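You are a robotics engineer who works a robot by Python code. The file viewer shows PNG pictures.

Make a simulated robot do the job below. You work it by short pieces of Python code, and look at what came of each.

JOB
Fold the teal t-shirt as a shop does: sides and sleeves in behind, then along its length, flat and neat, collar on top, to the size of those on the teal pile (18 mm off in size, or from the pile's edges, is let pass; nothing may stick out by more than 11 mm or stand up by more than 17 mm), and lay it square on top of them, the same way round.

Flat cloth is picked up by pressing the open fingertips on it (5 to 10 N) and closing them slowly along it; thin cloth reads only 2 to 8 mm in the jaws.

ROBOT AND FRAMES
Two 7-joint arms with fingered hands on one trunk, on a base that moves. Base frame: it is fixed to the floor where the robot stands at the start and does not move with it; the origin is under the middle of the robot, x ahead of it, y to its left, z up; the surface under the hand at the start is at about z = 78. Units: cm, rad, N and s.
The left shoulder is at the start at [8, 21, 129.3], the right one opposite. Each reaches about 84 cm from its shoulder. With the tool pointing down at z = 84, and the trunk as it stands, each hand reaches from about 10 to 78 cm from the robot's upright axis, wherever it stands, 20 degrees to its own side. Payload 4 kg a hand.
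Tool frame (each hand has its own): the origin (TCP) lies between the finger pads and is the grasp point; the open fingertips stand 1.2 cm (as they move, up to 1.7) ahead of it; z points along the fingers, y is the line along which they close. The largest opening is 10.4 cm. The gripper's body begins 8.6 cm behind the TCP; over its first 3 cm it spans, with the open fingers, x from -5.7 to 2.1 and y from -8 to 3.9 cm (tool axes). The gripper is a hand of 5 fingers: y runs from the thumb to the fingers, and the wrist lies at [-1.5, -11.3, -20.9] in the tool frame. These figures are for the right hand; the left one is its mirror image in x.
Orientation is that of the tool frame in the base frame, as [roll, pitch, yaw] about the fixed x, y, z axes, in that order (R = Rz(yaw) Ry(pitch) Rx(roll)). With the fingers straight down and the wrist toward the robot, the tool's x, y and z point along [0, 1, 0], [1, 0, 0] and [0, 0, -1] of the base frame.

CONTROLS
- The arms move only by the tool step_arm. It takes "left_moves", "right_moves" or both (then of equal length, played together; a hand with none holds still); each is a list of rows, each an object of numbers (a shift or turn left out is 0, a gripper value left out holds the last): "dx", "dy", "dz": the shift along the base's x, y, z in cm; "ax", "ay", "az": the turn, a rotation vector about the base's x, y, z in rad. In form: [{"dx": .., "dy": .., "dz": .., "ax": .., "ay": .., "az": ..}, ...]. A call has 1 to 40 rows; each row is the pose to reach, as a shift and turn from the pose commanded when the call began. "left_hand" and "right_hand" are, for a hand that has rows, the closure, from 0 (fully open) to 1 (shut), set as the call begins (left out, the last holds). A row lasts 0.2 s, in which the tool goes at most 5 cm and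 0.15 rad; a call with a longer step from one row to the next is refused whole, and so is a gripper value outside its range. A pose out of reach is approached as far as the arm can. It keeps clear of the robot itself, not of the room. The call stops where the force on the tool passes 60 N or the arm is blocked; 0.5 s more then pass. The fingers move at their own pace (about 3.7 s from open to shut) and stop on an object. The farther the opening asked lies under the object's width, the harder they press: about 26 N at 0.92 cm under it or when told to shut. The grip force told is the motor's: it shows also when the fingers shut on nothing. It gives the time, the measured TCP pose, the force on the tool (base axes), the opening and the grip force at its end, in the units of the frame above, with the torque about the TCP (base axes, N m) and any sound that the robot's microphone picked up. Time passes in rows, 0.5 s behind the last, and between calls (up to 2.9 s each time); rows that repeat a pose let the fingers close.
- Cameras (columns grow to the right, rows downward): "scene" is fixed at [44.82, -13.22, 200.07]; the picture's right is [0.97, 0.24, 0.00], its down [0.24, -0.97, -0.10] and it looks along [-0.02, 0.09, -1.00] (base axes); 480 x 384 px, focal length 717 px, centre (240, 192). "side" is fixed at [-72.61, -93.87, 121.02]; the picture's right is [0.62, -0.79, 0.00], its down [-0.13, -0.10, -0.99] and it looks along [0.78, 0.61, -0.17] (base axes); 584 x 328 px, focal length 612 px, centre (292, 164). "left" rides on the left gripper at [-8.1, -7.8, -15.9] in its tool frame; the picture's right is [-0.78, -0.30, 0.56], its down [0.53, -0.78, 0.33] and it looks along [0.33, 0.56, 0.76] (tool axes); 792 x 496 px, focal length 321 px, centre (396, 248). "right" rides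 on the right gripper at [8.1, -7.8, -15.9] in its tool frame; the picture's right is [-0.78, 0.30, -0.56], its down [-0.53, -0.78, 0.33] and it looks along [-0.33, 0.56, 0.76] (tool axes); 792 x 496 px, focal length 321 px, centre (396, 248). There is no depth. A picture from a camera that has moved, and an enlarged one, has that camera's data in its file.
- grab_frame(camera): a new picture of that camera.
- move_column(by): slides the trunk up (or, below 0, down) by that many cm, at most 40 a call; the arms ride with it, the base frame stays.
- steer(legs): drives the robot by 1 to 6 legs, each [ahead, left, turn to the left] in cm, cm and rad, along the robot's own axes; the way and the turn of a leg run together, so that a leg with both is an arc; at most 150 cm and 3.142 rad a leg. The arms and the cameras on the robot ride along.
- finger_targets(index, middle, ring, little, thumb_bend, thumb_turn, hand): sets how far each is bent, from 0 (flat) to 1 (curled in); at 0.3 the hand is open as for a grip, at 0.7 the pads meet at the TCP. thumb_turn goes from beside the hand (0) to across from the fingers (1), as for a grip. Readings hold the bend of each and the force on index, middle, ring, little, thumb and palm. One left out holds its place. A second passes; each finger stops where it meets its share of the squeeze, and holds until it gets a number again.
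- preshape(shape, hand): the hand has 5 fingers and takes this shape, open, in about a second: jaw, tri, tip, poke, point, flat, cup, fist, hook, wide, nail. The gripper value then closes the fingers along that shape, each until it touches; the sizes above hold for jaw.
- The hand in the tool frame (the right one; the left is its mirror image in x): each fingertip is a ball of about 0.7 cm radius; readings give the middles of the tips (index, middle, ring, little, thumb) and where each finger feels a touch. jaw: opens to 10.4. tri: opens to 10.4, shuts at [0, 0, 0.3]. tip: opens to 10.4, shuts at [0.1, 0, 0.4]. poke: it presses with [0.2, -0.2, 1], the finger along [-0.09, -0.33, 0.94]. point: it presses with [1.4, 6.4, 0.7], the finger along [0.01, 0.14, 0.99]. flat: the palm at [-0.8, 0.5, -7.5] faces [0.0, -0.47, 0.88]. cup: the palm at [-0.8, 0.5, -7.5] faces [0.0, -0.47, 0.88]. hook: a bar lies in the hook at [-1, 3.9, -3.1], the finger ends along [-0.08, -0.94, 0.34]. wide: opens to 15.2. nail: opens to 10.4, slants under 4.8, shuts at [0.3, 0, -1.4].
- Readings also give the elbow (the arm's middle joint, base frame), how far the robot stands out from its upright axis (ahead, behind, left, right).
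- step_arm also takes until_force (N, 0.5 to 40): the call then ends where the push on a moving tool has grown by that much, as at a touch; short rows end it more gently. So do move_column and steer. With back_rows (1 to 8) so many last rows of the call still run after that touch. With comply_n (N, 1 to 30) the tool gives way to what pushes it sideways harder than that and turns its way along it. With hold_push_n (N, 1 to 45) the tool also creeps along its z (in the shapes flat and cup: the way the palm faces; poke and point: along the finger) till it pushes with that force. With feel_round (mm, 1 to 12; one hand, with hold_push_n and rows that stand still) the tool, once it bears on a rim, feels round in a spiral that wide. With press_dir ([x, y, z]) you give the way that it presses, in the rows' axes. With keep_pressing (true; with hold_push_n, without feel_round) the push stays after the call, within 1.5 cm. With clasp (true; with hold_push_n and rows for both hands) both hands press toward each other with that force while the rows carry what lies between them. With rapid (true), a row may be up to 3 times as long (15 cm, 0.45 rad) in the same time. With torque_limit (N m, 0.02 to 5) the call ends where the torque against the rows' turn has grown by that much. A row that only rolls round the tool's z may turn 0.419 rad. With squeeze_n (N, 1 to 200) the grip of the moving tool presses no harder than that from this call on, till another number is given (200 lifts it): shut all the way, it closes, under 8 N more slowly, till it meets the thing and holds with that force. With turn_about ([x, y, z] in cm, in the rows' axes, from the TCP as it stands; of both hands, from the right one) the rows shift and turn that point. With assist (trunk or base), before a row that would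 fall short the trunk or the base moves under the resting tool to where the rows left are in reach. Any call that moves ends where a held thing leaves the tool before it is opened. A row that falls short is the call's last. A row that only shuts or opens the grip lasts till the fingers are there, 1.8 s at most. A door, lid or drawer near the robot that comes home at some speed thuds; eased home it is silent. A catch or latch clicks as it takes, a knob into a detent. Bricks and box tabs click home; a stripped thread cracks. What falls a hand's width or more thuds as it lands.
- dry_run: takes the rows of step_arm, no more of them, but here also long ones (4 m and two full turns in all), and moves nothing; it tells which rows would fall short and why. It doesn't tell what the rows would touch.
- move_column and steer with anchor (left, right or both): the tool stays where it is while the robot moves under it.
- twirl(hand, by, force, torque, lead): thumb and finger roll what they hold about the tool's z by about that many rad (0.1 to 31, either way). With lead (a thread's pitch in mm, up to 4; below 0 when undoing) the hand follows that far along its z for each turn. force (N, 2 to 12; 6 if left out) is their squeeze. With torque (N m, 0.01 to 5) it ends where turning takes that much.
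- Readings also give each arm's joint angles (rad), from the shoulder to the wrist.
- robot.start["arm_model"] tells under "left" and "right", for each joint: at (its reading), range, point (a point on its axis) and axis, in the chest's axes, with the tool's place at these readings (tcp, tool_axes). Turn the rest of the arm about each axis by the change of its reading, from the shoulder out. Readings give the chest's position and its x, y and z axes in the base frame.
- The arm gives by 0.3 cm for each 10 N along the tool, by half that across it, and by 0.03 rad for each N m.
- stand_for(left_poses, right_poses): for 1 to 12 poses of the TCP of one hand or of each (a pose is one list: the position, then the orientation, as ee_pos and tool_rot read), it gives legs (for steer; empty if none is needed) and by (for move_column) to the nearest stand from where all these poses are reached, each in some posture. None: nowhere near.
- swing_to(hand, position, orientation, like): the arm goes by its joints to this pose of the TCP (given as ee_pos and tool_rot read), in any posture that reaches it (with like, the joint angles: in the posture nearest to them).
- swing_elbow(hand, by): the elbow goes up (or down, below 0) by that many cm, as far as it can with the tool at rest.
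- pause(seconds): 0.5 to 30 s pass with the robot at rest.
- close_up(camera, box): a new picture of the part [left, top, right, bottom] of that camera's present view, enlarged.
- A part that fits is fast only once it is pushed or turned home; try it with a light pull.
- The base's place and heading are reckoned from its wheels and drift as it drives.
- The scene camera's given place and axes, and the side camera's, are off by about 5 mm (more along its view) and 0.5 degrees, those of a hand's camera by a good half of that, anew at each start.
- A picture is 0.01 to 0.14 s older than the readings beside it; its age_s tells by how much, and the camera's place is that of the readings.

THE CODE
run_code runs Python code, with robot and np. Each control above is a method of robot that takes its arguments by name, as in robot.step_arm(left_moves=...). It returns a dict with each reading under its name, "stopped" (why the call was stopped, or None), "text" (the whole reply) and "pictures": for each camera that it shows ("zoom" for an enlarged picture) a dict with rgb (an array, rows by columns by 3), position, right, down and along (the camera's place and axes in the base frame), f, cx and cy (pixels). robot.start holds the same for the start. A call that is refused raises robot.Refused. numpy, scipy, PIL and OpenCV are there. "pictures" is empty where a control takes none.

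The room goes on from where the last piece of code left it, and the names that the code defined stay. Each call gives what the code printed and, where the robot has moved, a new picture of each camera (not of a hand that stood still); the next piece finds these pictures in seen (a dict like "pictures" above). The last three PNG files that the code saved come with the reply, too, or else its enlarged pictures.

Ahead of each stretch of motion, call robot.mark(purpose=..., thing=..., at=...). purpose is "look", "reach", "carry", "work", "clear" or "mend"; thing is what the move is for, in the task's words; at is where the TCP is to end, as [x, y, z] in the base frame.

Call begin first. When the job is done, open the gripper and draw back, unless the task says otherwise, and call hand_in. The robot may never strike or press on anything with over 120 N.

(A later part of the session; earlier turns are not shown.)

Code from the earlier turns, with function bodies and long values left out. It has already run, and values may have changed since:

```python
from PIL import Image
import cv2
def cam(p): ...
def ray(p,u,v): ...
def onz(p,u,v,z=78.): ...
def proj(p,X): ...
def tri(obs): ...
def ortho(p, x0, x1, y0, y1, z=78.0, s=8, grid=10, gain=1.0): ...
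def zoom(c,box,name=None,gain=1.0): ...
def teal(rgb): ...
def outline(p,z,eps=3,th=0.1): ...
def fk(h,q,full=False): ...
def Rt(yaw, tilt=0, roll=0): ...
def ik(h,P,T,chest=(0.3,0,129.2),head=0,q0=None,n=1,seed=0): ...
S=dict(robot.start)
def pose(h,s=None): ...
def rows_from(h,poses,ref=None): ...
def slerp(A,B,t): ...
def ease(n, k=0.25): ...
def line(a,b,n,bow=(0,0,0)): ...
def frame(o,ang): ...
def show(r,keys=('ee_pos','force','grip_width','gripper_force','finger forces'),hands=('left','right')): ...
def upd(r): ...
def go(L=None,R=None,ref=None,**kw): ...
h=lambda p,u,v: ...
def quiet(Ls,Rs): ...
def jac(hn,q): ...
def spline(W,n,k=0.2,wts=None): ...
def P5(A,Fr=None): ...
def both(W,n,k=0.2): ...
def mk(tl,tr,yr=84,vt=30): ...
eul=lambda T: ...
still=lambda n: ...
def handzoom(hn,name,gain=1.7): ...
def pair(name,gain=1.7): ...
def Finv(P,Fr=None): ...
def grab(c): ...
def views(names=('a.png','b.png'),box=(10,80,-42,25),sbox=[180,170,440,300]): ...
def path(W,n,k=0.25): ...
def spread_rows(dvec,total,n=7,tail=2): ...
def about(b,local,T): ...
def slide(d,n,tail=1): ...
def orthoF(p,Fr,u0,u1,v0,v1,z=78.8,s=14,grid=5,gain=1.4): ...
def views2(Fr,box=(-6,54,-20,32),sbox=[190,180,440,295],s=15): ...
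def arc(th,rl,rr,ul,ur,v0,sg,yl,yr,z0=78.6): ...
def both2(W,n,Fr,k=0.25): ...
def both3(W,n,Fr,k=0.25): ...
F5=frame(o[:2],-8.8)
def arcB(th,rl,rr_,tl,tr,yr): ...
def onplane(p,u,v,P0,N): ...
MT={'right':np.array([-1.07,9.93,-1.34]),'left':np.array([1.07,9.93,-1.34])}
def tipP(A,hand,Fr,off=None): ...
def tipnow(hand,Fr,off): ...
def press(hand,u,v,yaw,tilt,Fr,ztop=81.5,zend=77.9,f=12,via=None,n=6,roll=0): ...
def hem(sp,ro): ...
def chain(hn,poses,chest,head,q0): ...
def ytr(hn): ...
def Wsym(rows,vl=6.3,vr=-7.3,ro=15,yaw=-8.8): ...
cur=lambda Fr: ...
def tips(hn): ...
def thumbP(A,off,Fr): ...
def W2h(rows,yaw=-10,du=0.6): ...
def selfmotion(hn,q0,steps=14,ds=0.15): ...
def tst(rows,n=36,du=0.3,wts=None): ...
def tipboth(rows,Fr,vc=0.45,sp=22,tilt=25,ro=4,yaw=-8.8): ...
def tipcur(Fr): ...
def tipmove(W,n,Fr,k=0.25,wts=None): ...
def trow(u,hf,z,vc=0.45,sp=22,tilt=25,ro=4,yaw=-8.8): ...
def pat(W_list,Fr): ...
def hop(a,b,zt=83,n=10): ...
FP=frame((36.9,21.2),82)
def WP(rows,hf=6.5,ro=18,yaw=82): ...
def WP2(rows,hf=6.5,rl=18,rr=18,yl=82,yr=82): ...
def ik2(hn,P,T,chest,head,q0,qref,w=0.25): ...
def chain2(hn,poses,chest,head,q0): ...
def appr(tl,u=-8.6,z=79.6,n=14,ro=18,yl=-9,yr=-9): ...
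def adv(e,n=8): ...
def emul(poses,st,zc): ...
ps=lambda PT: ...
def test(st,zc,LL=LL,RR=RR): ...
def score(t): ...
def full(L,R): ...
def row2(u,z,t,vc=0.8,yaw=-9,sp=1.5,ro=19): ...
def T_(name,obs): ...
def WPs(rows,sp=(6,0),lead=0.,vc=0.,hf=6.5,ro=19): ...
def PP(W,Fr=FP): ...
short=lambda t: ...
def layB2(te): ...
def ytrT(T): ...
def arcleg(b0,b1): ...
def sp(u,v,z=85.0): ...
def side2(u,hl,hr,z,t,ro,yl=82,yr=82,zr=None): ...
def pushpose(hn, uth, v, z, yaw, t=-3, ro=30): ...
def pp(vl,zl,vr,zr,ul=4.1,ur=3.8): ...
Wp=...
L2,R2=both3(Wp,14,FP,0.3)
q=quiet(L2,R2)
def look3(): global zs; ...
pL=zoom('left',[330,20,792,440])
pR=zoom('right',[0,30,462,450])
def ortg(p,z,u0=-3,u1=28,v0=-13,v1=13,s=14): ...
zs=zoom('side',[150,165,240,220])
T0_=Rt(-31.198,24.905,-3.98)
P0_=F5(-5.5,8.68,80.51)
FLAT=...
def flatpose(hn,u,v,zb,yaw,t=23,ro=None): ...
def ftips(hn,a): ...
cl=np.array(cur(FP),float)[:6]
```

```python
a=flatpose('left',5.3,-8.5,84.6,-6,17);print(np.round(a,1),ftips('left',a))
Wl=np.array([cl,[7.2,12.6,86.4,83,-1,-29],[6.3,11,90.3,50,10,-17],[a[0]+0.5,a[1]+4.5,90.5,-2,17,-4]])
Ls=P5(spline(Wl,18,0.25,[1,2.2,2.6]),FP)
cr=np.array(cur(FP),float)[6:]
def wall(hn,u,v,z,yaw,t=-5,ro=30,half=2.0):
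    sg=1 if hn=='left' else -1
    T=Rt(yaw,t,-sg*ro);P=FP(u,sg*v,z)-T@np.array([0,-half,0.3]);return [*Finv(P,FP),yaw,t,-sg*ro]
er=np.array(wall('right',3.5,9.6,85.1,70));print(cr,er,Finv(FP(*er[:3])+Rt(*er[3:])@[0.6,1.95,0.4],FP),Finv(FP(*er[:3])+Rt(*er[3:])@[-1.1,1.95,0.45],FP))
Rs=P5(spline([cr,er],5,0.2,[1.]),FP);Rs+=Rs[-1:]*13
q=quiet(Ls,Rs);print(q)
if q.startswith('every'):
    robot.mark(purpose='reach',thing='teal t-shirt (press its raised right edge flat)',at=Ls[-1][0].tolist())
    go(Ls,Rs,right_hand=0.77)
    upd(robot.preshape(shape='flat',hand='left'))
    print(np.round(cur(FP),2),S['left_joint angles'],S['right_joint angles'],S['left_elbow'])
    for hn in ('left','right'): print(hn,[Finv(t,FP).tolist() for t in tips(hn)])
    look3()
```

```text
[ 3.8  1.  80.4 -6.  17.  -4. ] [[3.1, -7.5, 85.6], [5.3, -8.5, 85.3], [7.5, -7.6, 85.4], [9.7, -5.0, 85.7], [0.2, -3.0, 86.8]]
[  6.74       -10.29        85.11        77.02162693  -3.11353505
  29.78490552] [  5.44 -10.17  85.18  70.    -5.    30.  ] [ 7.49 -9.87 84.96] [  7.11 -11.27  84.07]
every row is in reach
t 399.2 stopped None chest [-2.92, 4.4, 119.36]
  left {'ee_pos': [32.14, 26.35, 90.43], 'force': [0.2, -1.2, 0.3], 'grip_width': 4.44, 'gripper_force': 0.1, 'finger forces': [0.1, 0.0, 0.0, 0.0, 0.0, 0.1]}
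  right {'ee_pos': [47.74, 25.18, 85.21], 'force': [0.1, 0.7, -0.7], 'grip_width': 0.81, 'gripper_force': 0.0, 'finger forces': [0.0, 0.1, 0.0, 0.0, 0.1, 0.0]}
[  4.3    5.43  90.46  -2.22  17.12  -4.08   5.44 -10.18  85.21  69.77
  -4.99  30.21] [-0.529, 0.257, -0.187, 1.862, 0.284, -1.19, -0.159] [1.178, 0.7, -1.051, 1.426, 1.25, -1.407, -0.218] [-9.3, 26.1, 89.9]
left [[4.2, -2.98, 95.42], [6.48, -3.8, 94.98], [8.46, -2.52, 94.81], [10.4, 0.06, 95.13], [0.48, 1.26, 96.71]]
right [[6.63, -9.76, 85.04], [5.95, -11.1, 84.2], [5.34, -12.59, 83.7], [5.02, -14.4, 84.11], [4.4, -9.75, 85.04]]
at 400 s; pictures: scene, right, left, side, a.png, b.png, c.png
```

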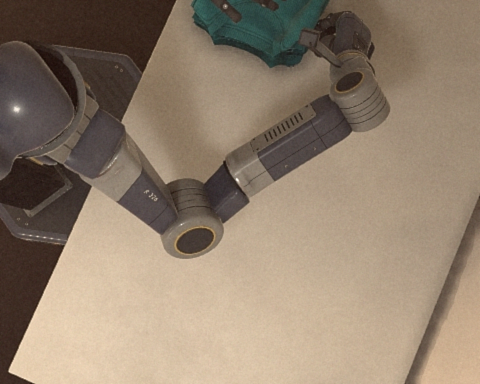

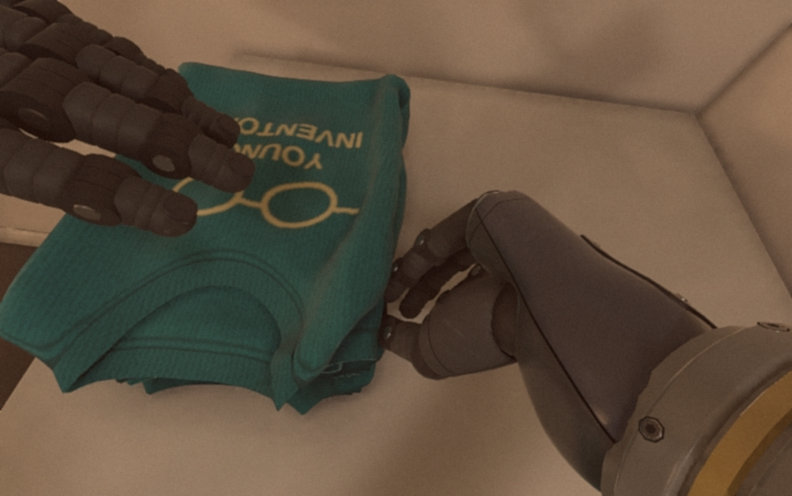

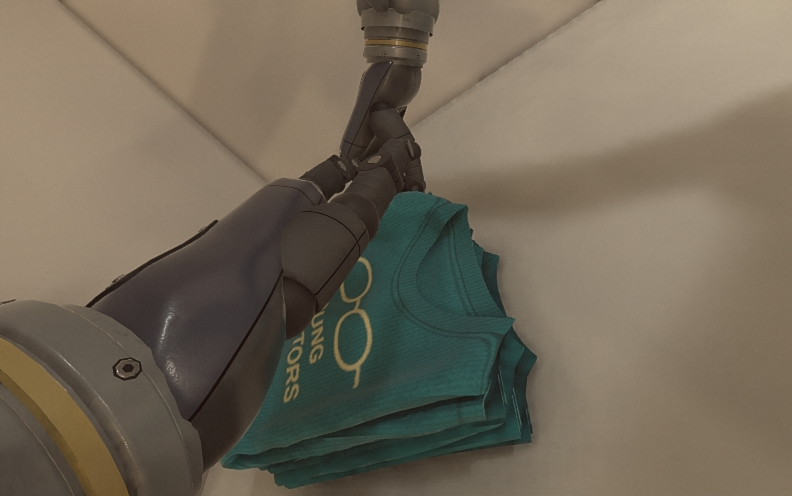

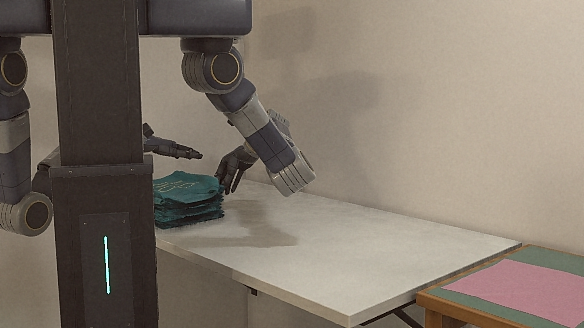

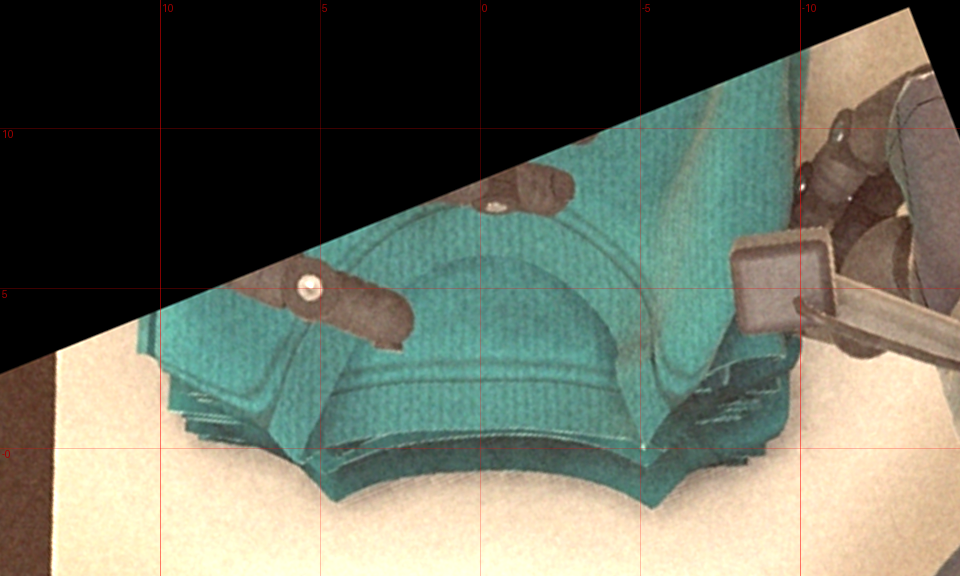

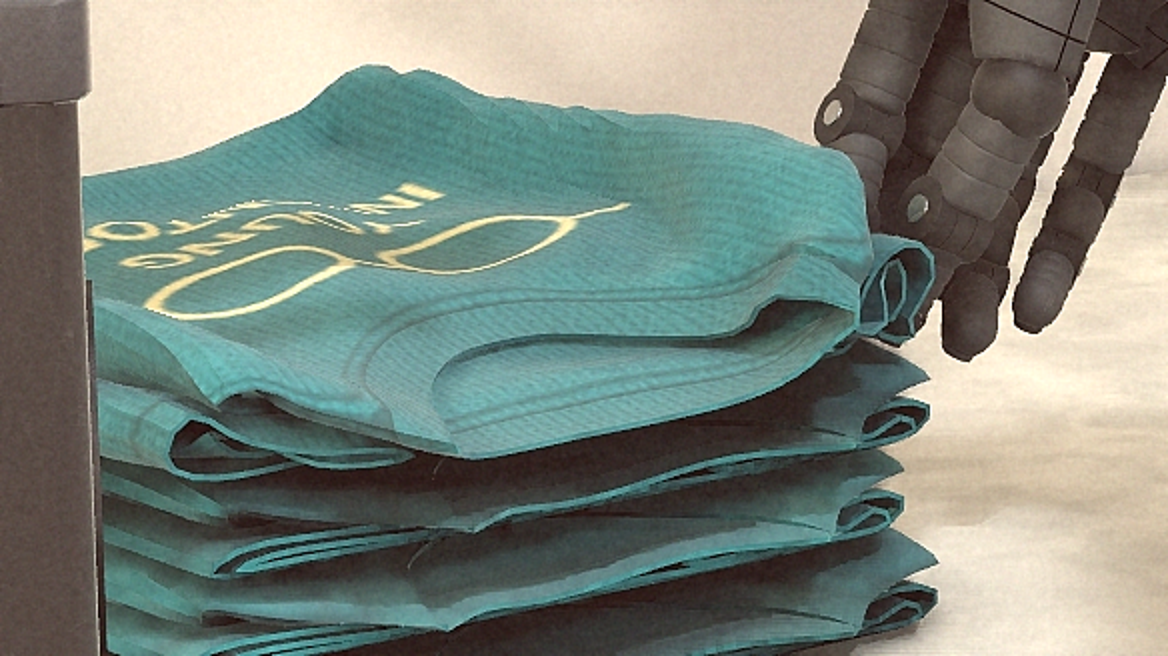

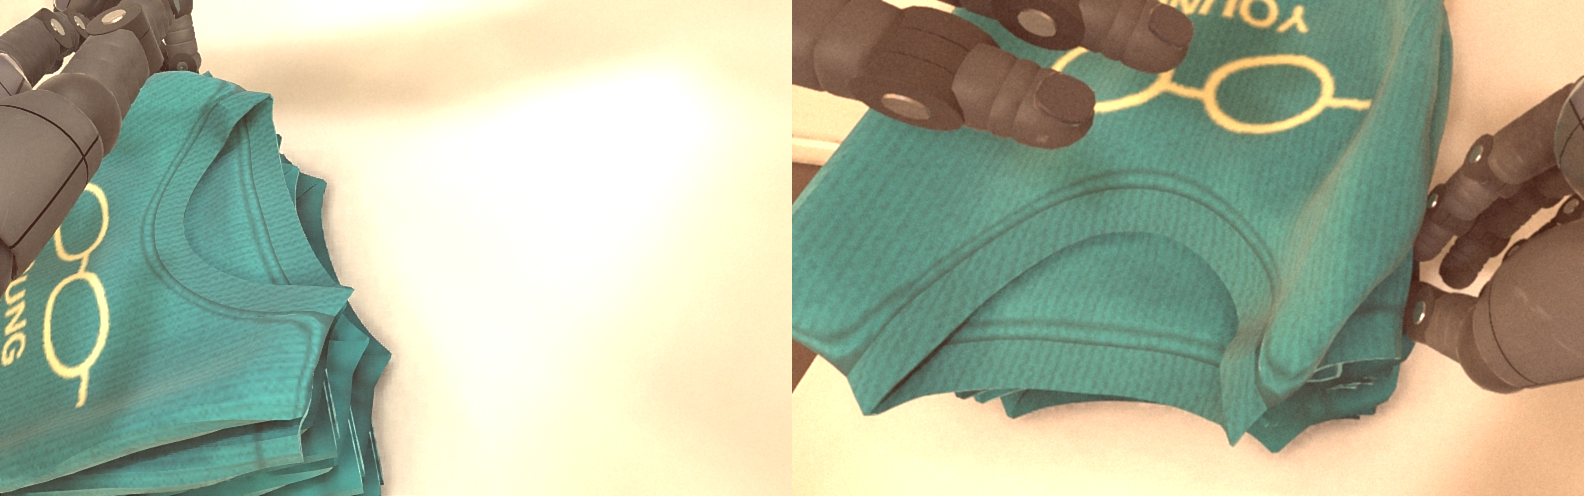

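```python
print(S['right_grip_width'],S['right_bend'],S['right_fingertips'])
FLAT['left']=np.array(S['left_fingertips']);print(FLAT['left'])
c0=np.array(cur(FP),float)
er=np.array(wall('right',3.6,9.65,85.1,70,half=1.7))
W=np.array([c0[:6],flatpose('left',5.3,-8.6,90.2,-6,17),flatpose('left',5.3,-8.5,87.5,-6,17),flatpose('left',5.3,-8.3,85.1,-6,17)])
Ls=P5(spline(W,13,0.3,[1.1,0.9,1.1]),FP)
Rs=P5(spline([c0[6:],er],4,0.2,[1.]),FP);Rs+=Rs[-1:]*9
q=quiet(Ls,Rs);print(q)
if q.startswith('every'):
    robot.mark(purpose='work',thing='teal t-shirt (press its right shoulder flat)',at=Ls[-1][0].tolist())
    go(Ls,Rs,right_hand=0.68)
    rw=[dict(dz=-0.3*(i+1)) for i in range(5)]
    r=upd(robot.step_arm(left_moves=rw,until_force=7));show(r)
    for hn in ('left','right'): print(hn,[Finv(t,FP).tolist() for t in tips(hn)])
    look3()
```

```text
0.53 [0.67, 0.69, 0.71, 0.71, 0.68, 1.0] [[0.54, 1.08, 0.4], [-1.16, 0.78, 0.42], [-2.79, 0.54, 0.07], [-4.17, 0.58, -1.21], [0.04, -1.09, 0.33]]
[[-1.1   9.45 -2.21]
 [ 1.13 10.32 -1.63]
 [ 3.21  9.24 -1.94]
 [ 5.33  7.07 -3.1 ]
 [-4.55  5.44 -4.55]]
every row is in reach
t 403.2 stopped None chest [-2.93, 4.38, 119.44]
  left {'ee_pos': [36.33, 25.1, 81.37], 'force': [0.9, -1.2, 4.0], 'grip_width': 0.0, 'gripper_force': 0.1, 'finger forces': [0.0, 0.0, 0.0, 0.0, 0.1, 0.0]}
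  right {'ee_pos': [47.72, 25.0, 85.25], 'force': [-0.3, 0.5, 0.3], 'grip_width': 3.24, 'gripper_force': 0.0, 'finger forces': [0.0, 0.1, 0.0, 0.0, 0.0, 0.1]}
t 405.3 stopped stopped in row 5 (left hand): the force on the tool changed by as much as was asked; the commanded pose now lies on the row's line, as far along as the tool got chest [-2.98, 4.36, 119.44]
  left {'ee_pos': [36.54, 25.06, 80.65], 'force': [0.9, -1.6, 7.6], 'grip_width': 9.59, 'gripper_force': 0.0, 'finger forces': [0.0, 0.0, 0.1, 0.0, 0.0, 0.0]}
  right {'ee_pos': [47.7, 25.0, 85.28], 'force': [-0.2, 0.4, 0.3], 'grip_width': 3.5, 'gripper_force': 0.0, 'finger forces': [0.0, 0.0, 0.1, 0.2, 0.0, 0.0]}
left [[3.02, -7.23, 86.16], [5.26, -8.4, 85.9], [7.48, -7.4, 85.93], [9.65, -5.02, 86.29], [0.01, -2.83, 87.15]]
right [[7.76, -10.06, 85.17], [7.37, -11.41, 84.15], [7.02, -12.97, 83.59], [6.85, -15.0, 83.92], [2.87, -9.55, 85.31]]
at 407 s; pictures: scene, right, left, side, a.png, b.png, c.png
```

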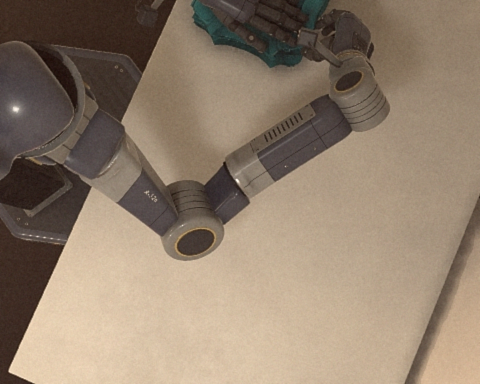

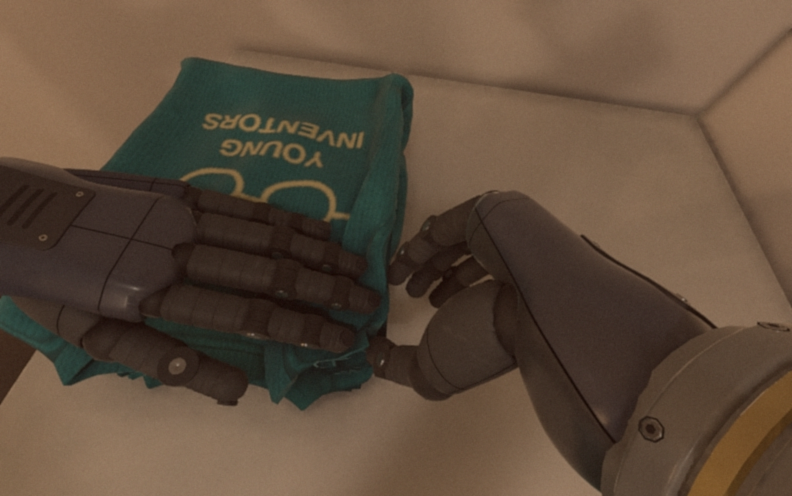

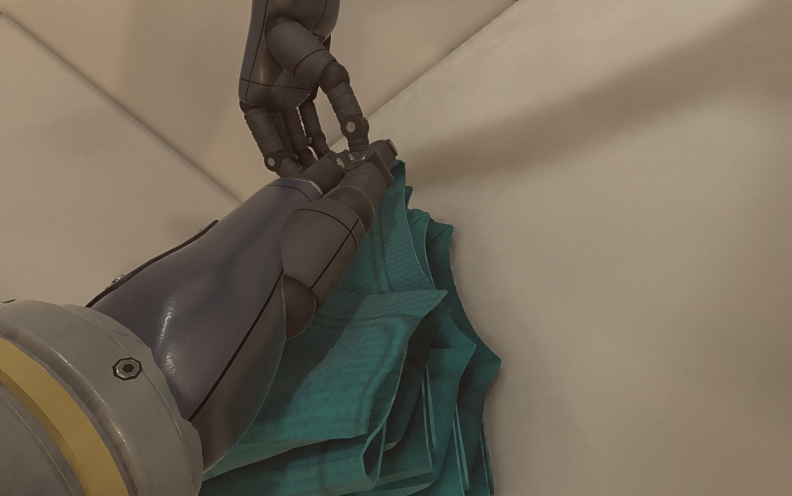

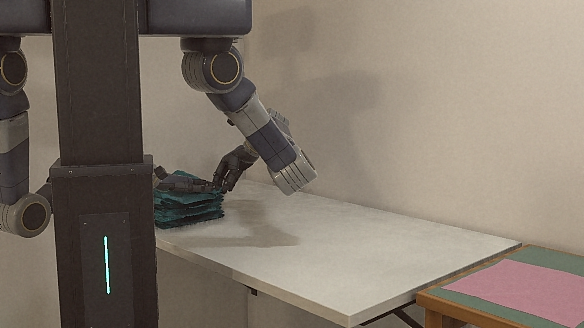

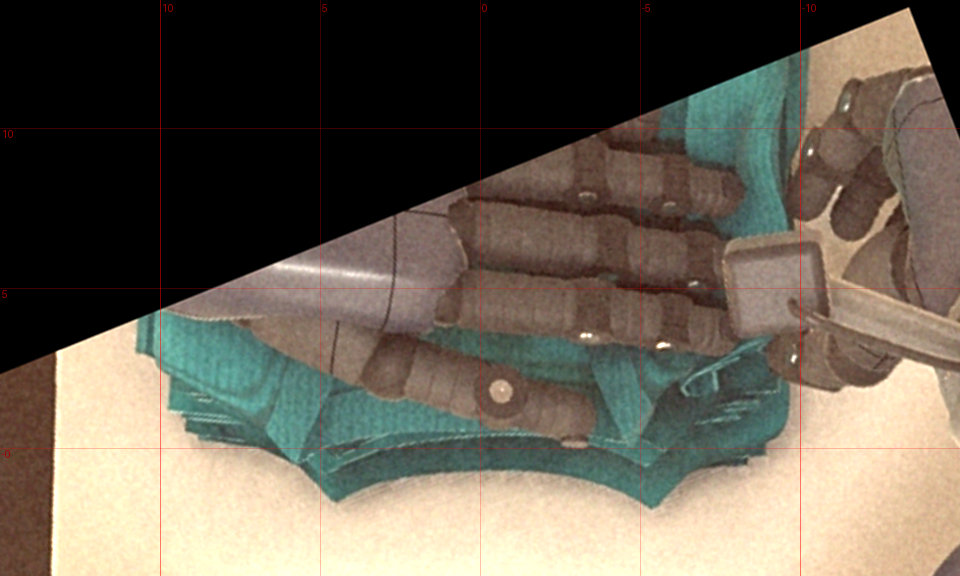

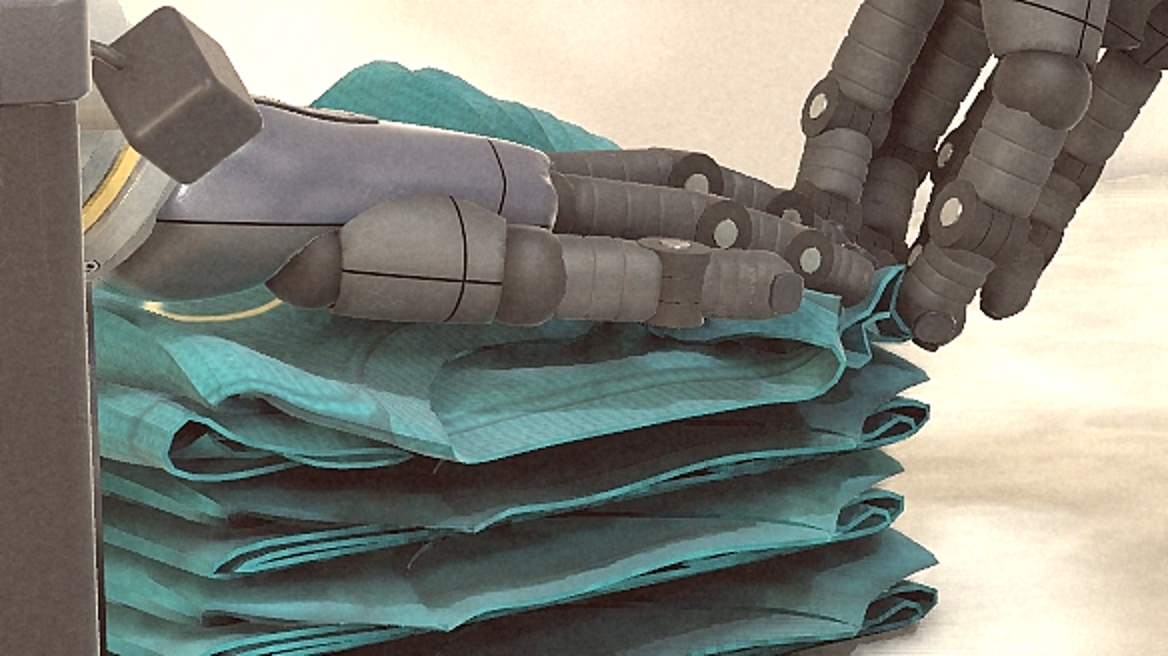

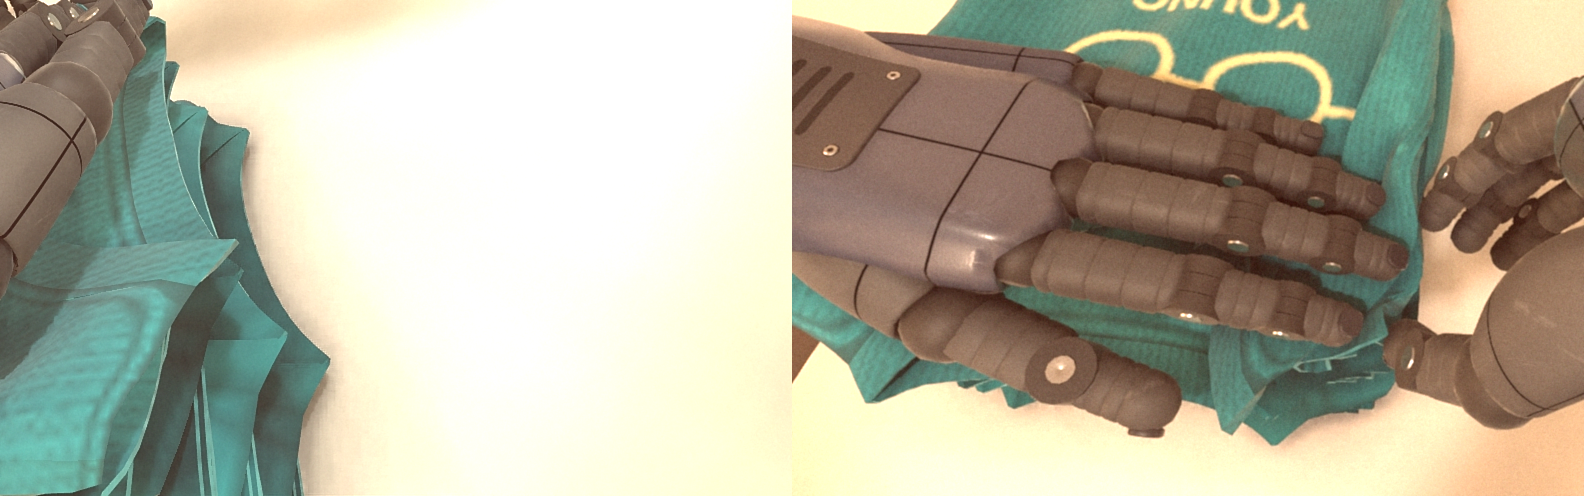

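```python
U_=FP(1,0,0)-FP(0,0,0);V_=FP(0,1,0)-FP(0,0,0)
def relrows(W,n,k=0.25):
    A=spline(np.array(W,float),n,k);out=[]
    for u,v,z in A:
        d=U_*u+V_*v;out.append(dict(dx=float(d[0]),dy=float(d[1]),dz=float(z)))
    return out
robot.mark(purpose='work',thing='teal t-shirt (press its right edge flat)',at=(pose('left')[0]+U_*4+[0,0,5.5]).tolist())
lw=relrows([(0,0,0),(0.1,0,2.5),(1.5,0,4.8),(4.5,0,5.6)],9)
rw=[dict(dx=0.0)]*3+relrows([(0,0,0),(0.3,-1.4,0.1),(3.5,-2.4,0.1)],6)
r=upd(robot.step_arm(left_moves=lw,right_moves=rw));show(r)
for hn in ('left','right'): print(hn,[Finv(t,FP).tolist() for t in tips(hn)])
look3()
```

```text
t 409.1 stopped None chest [-2.89, 4.42, 119.44]
  left {'ee_pos': [37.12, 29.53, 86.0], 'force': [1.5, -1.0, 0.3], 'grip_width': 9.59, 'gripper_force': 0.2, 'finger forces': [0.0, 0.0, 0.1, 0.0, 0.0, 0.1]}
  right {'ee_pos': [50.6, 28.12, 85.37], 'force': [2.2, 0.7, 0.8], 'grip_width': 3.29, 'gripper_force': 0.1, 'finger forces': [0.0, 0.0, 0.0, 0.0, 0.0, 0.0]}
left [[7.69, -7.33, 91.32], [9.83, -8.43, 91.18], [11.96, -7.53, 91.21], [14.25, -4.93, 91.37], [4.57, -2.92, 92.44]]
right [[11.31, -12.41, 85.08], [10.87, -13.85, 84.24], [10.51, -15.41, 83.67], [10.35, -17.44, 84.01], [6.36, -11.99, 85.41]]
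at 409 s; pictures: scene, right, left, side, a.png, b.png, c.png
```

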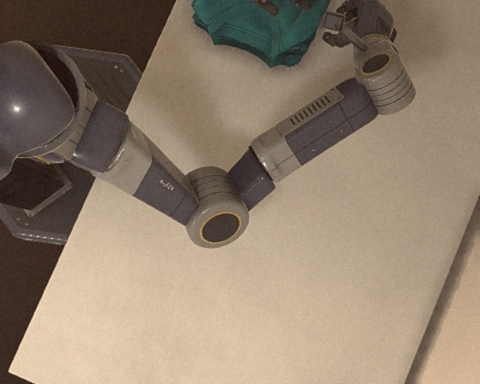

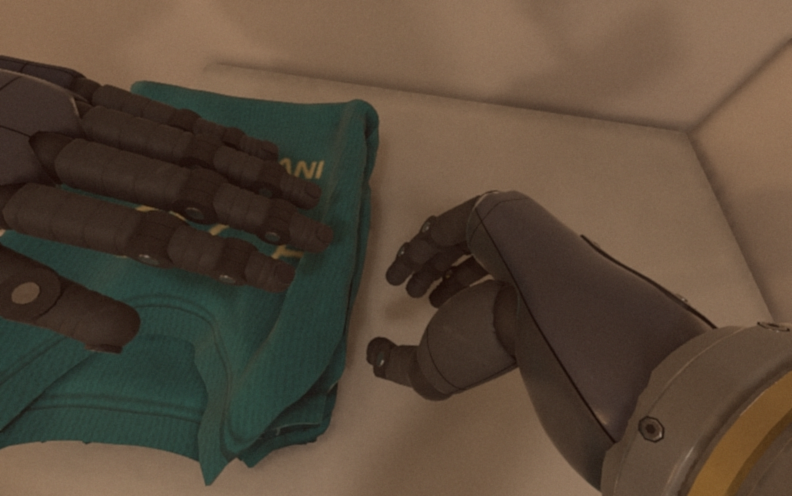

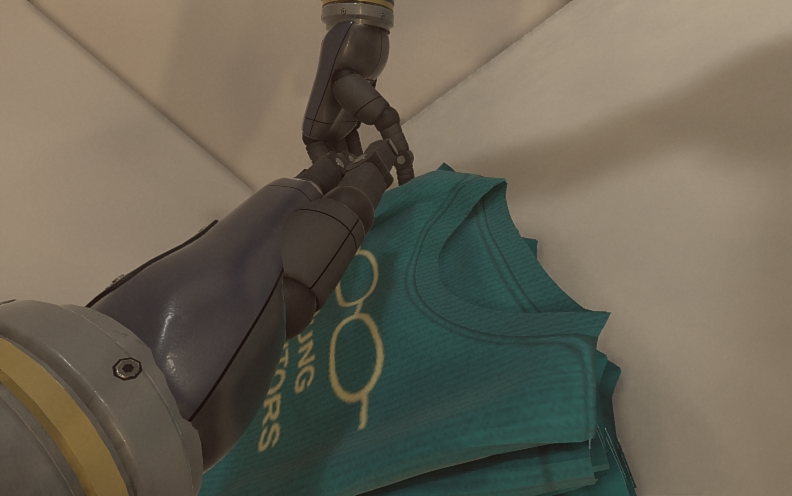

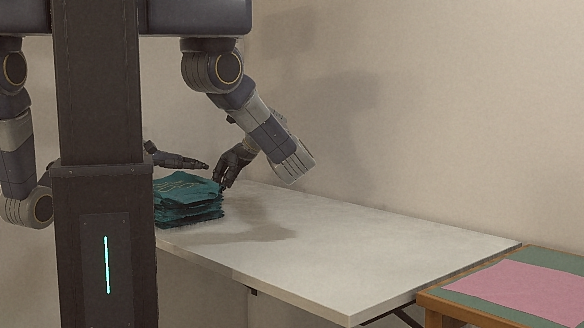

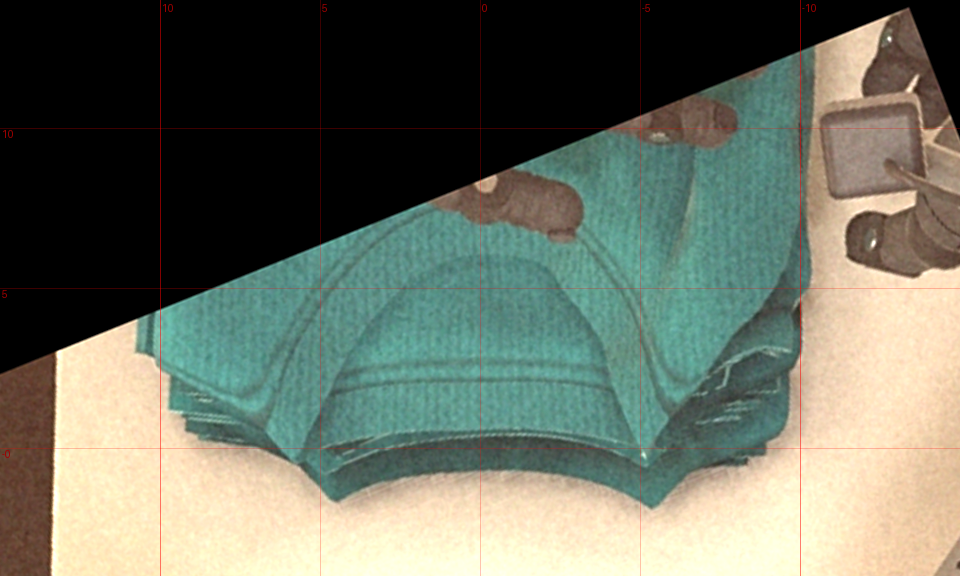

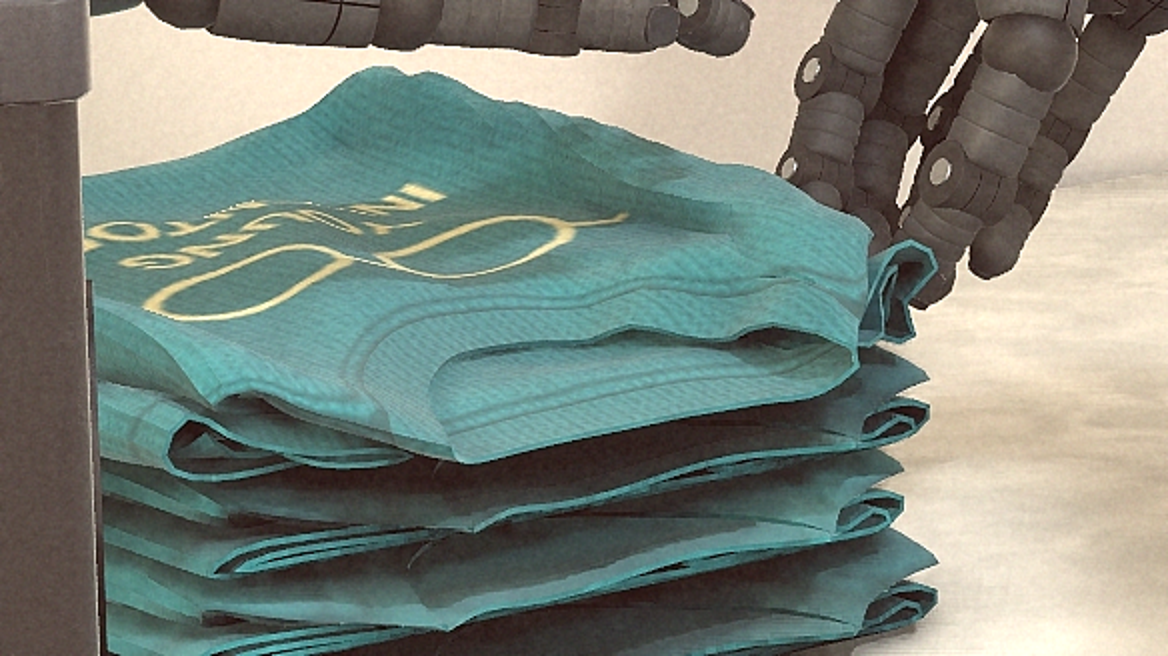

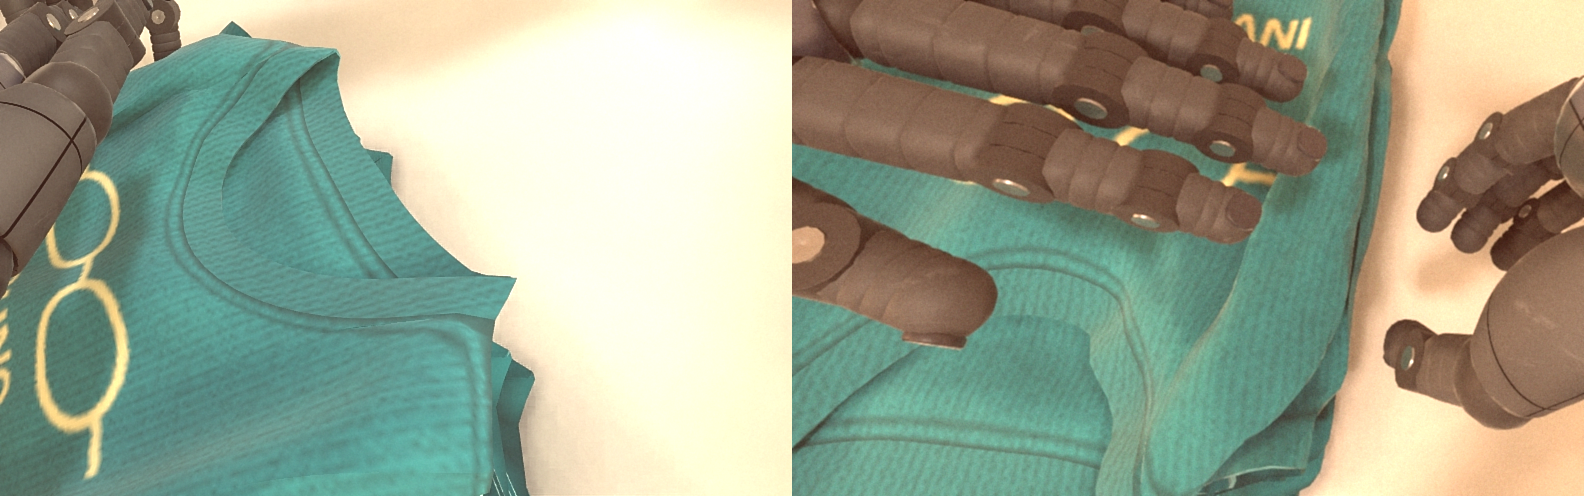

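```python
def seg(a,b,n,k=0.3): return list(spline([np.array(a,float),np.array(b,float)],n,k,[1.]))
def via(W,n,k=0.3,w=None): return list(spline(np.array(W,float),n,k,w))
c0=np.array(cur(FP),float)
fl=lambda u,z,v=-9.0:flatpose('left',u,v,z,-6,17)
wr=lambda u,v,z=85.3:wall('right',u,v,z,74,half=2.45)
LA,RA=[],[];pl,pr=c0[:6],c0[6:]
sts=[(11.3,9.0,10.15),(17.3,15.0,10.15),(22.0,19.6,10.2)]
for i,(ul,uw,vw) in enumerate(sts):
    if i==0:
        LA+=via([pl,fl(ul,88.3),fl(ul,84.1)],7,w=[1,1.3]);RA+=via([pr,wr(uw-0.4,11.2),wr(uw,vw)],4)+[np.array(wr(uw,vw))]*3
    else:
        up=sts[i-1]
        LA+=via([fl(up[0],84.1),fl(up[0]+0.3,88.0),fl((up[0]+ul)/2,89.5),fl(ul-0.2,88.2),fl(ul,84.1)],11,0.2,[1,0.75,0.75,1.2])
        RA+=[np.array(wr(up[1],up[2]))]*1+via([wr(up[1],up[2]),wr(up[1]+0.8,11.5),wr(uw-0.8,11.5),wr(uw,vw)],7,0.2,[1,1.3,1])+[np.array(wr(uw,vw))]*3
    LA+=[LA[-1]]*2;RA+=[RA[-1]]*2
LA+=via([LA[-1],fl(22.0,88),fl(21.5,90.5,-7.5)],5,0.25,[1,0.8]);RA+=[RA[-1]]*2+seg(RA[-1],wr(19.6,12.5,85.8),3)
print(len(LA),len(RA))
Ls,Rs=P5(LA,FP),P5(RA,FP)
q=quiet(Ls,Rs);print(q)
if q.startswith('every'):
    robot.mark(purpose='work',thing='teal t-shirt (press its right edge flat)',at=Ls[-6][0].tolist())
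    go(Ls,Rs);print(S['left_joint angles'],S['right_joint angles'])
    for hn in ('left','right'): print(hn,[Finv(t,FP).tolist() for t in tips(hn)])
    look3()
```

```text
40 40
every row is in reach
t 417.5 stopped None chest [-2.87, 4.51, 119.46]
  left {'ee_pos': [37.77, 41.27, 86.65], 'force': [1.3, -2.3, 1.5], 'grip_width': 9.59, 'gripper_force': 0.1, 'finger forces': [0.1, 0.1, 0.0, 0.0, 0.0, 0.0]}
  right {'ee_pos': [52.83, 41.23, 85.77], 'force': [-1.1, 2.4, -0.8], 'grip_width': 3.29, 'gripper_force': 0.1, 'finger forces': [0.0, 0.0, 0.0, 0.0, 0.1, 0.0]}
[-0.258, 0.539, -0.119, 1.328, 0.674, -1.121, -0.661] [0.545, 1.058, -0.887, 0.691, 1.415, -1.213, -0.36]
left [[19.27, -6.56, 91.98], [21.61, -7.49, 91.14], [23.74, -6.52, 91.6], [26.01, -4.17, 91.97], [16.32, -2.07, 93.03]]
right [[24.58, -12.64, 85.49], [24.24, -14.09, 84.63], [23.98, -15.67, 84.06], [23.94, -17.71, 84.38], [19.68, -12.52, 85.69]]
at 418 s; pictures: scene, right, left, side, a.png, b.png, c.png
```

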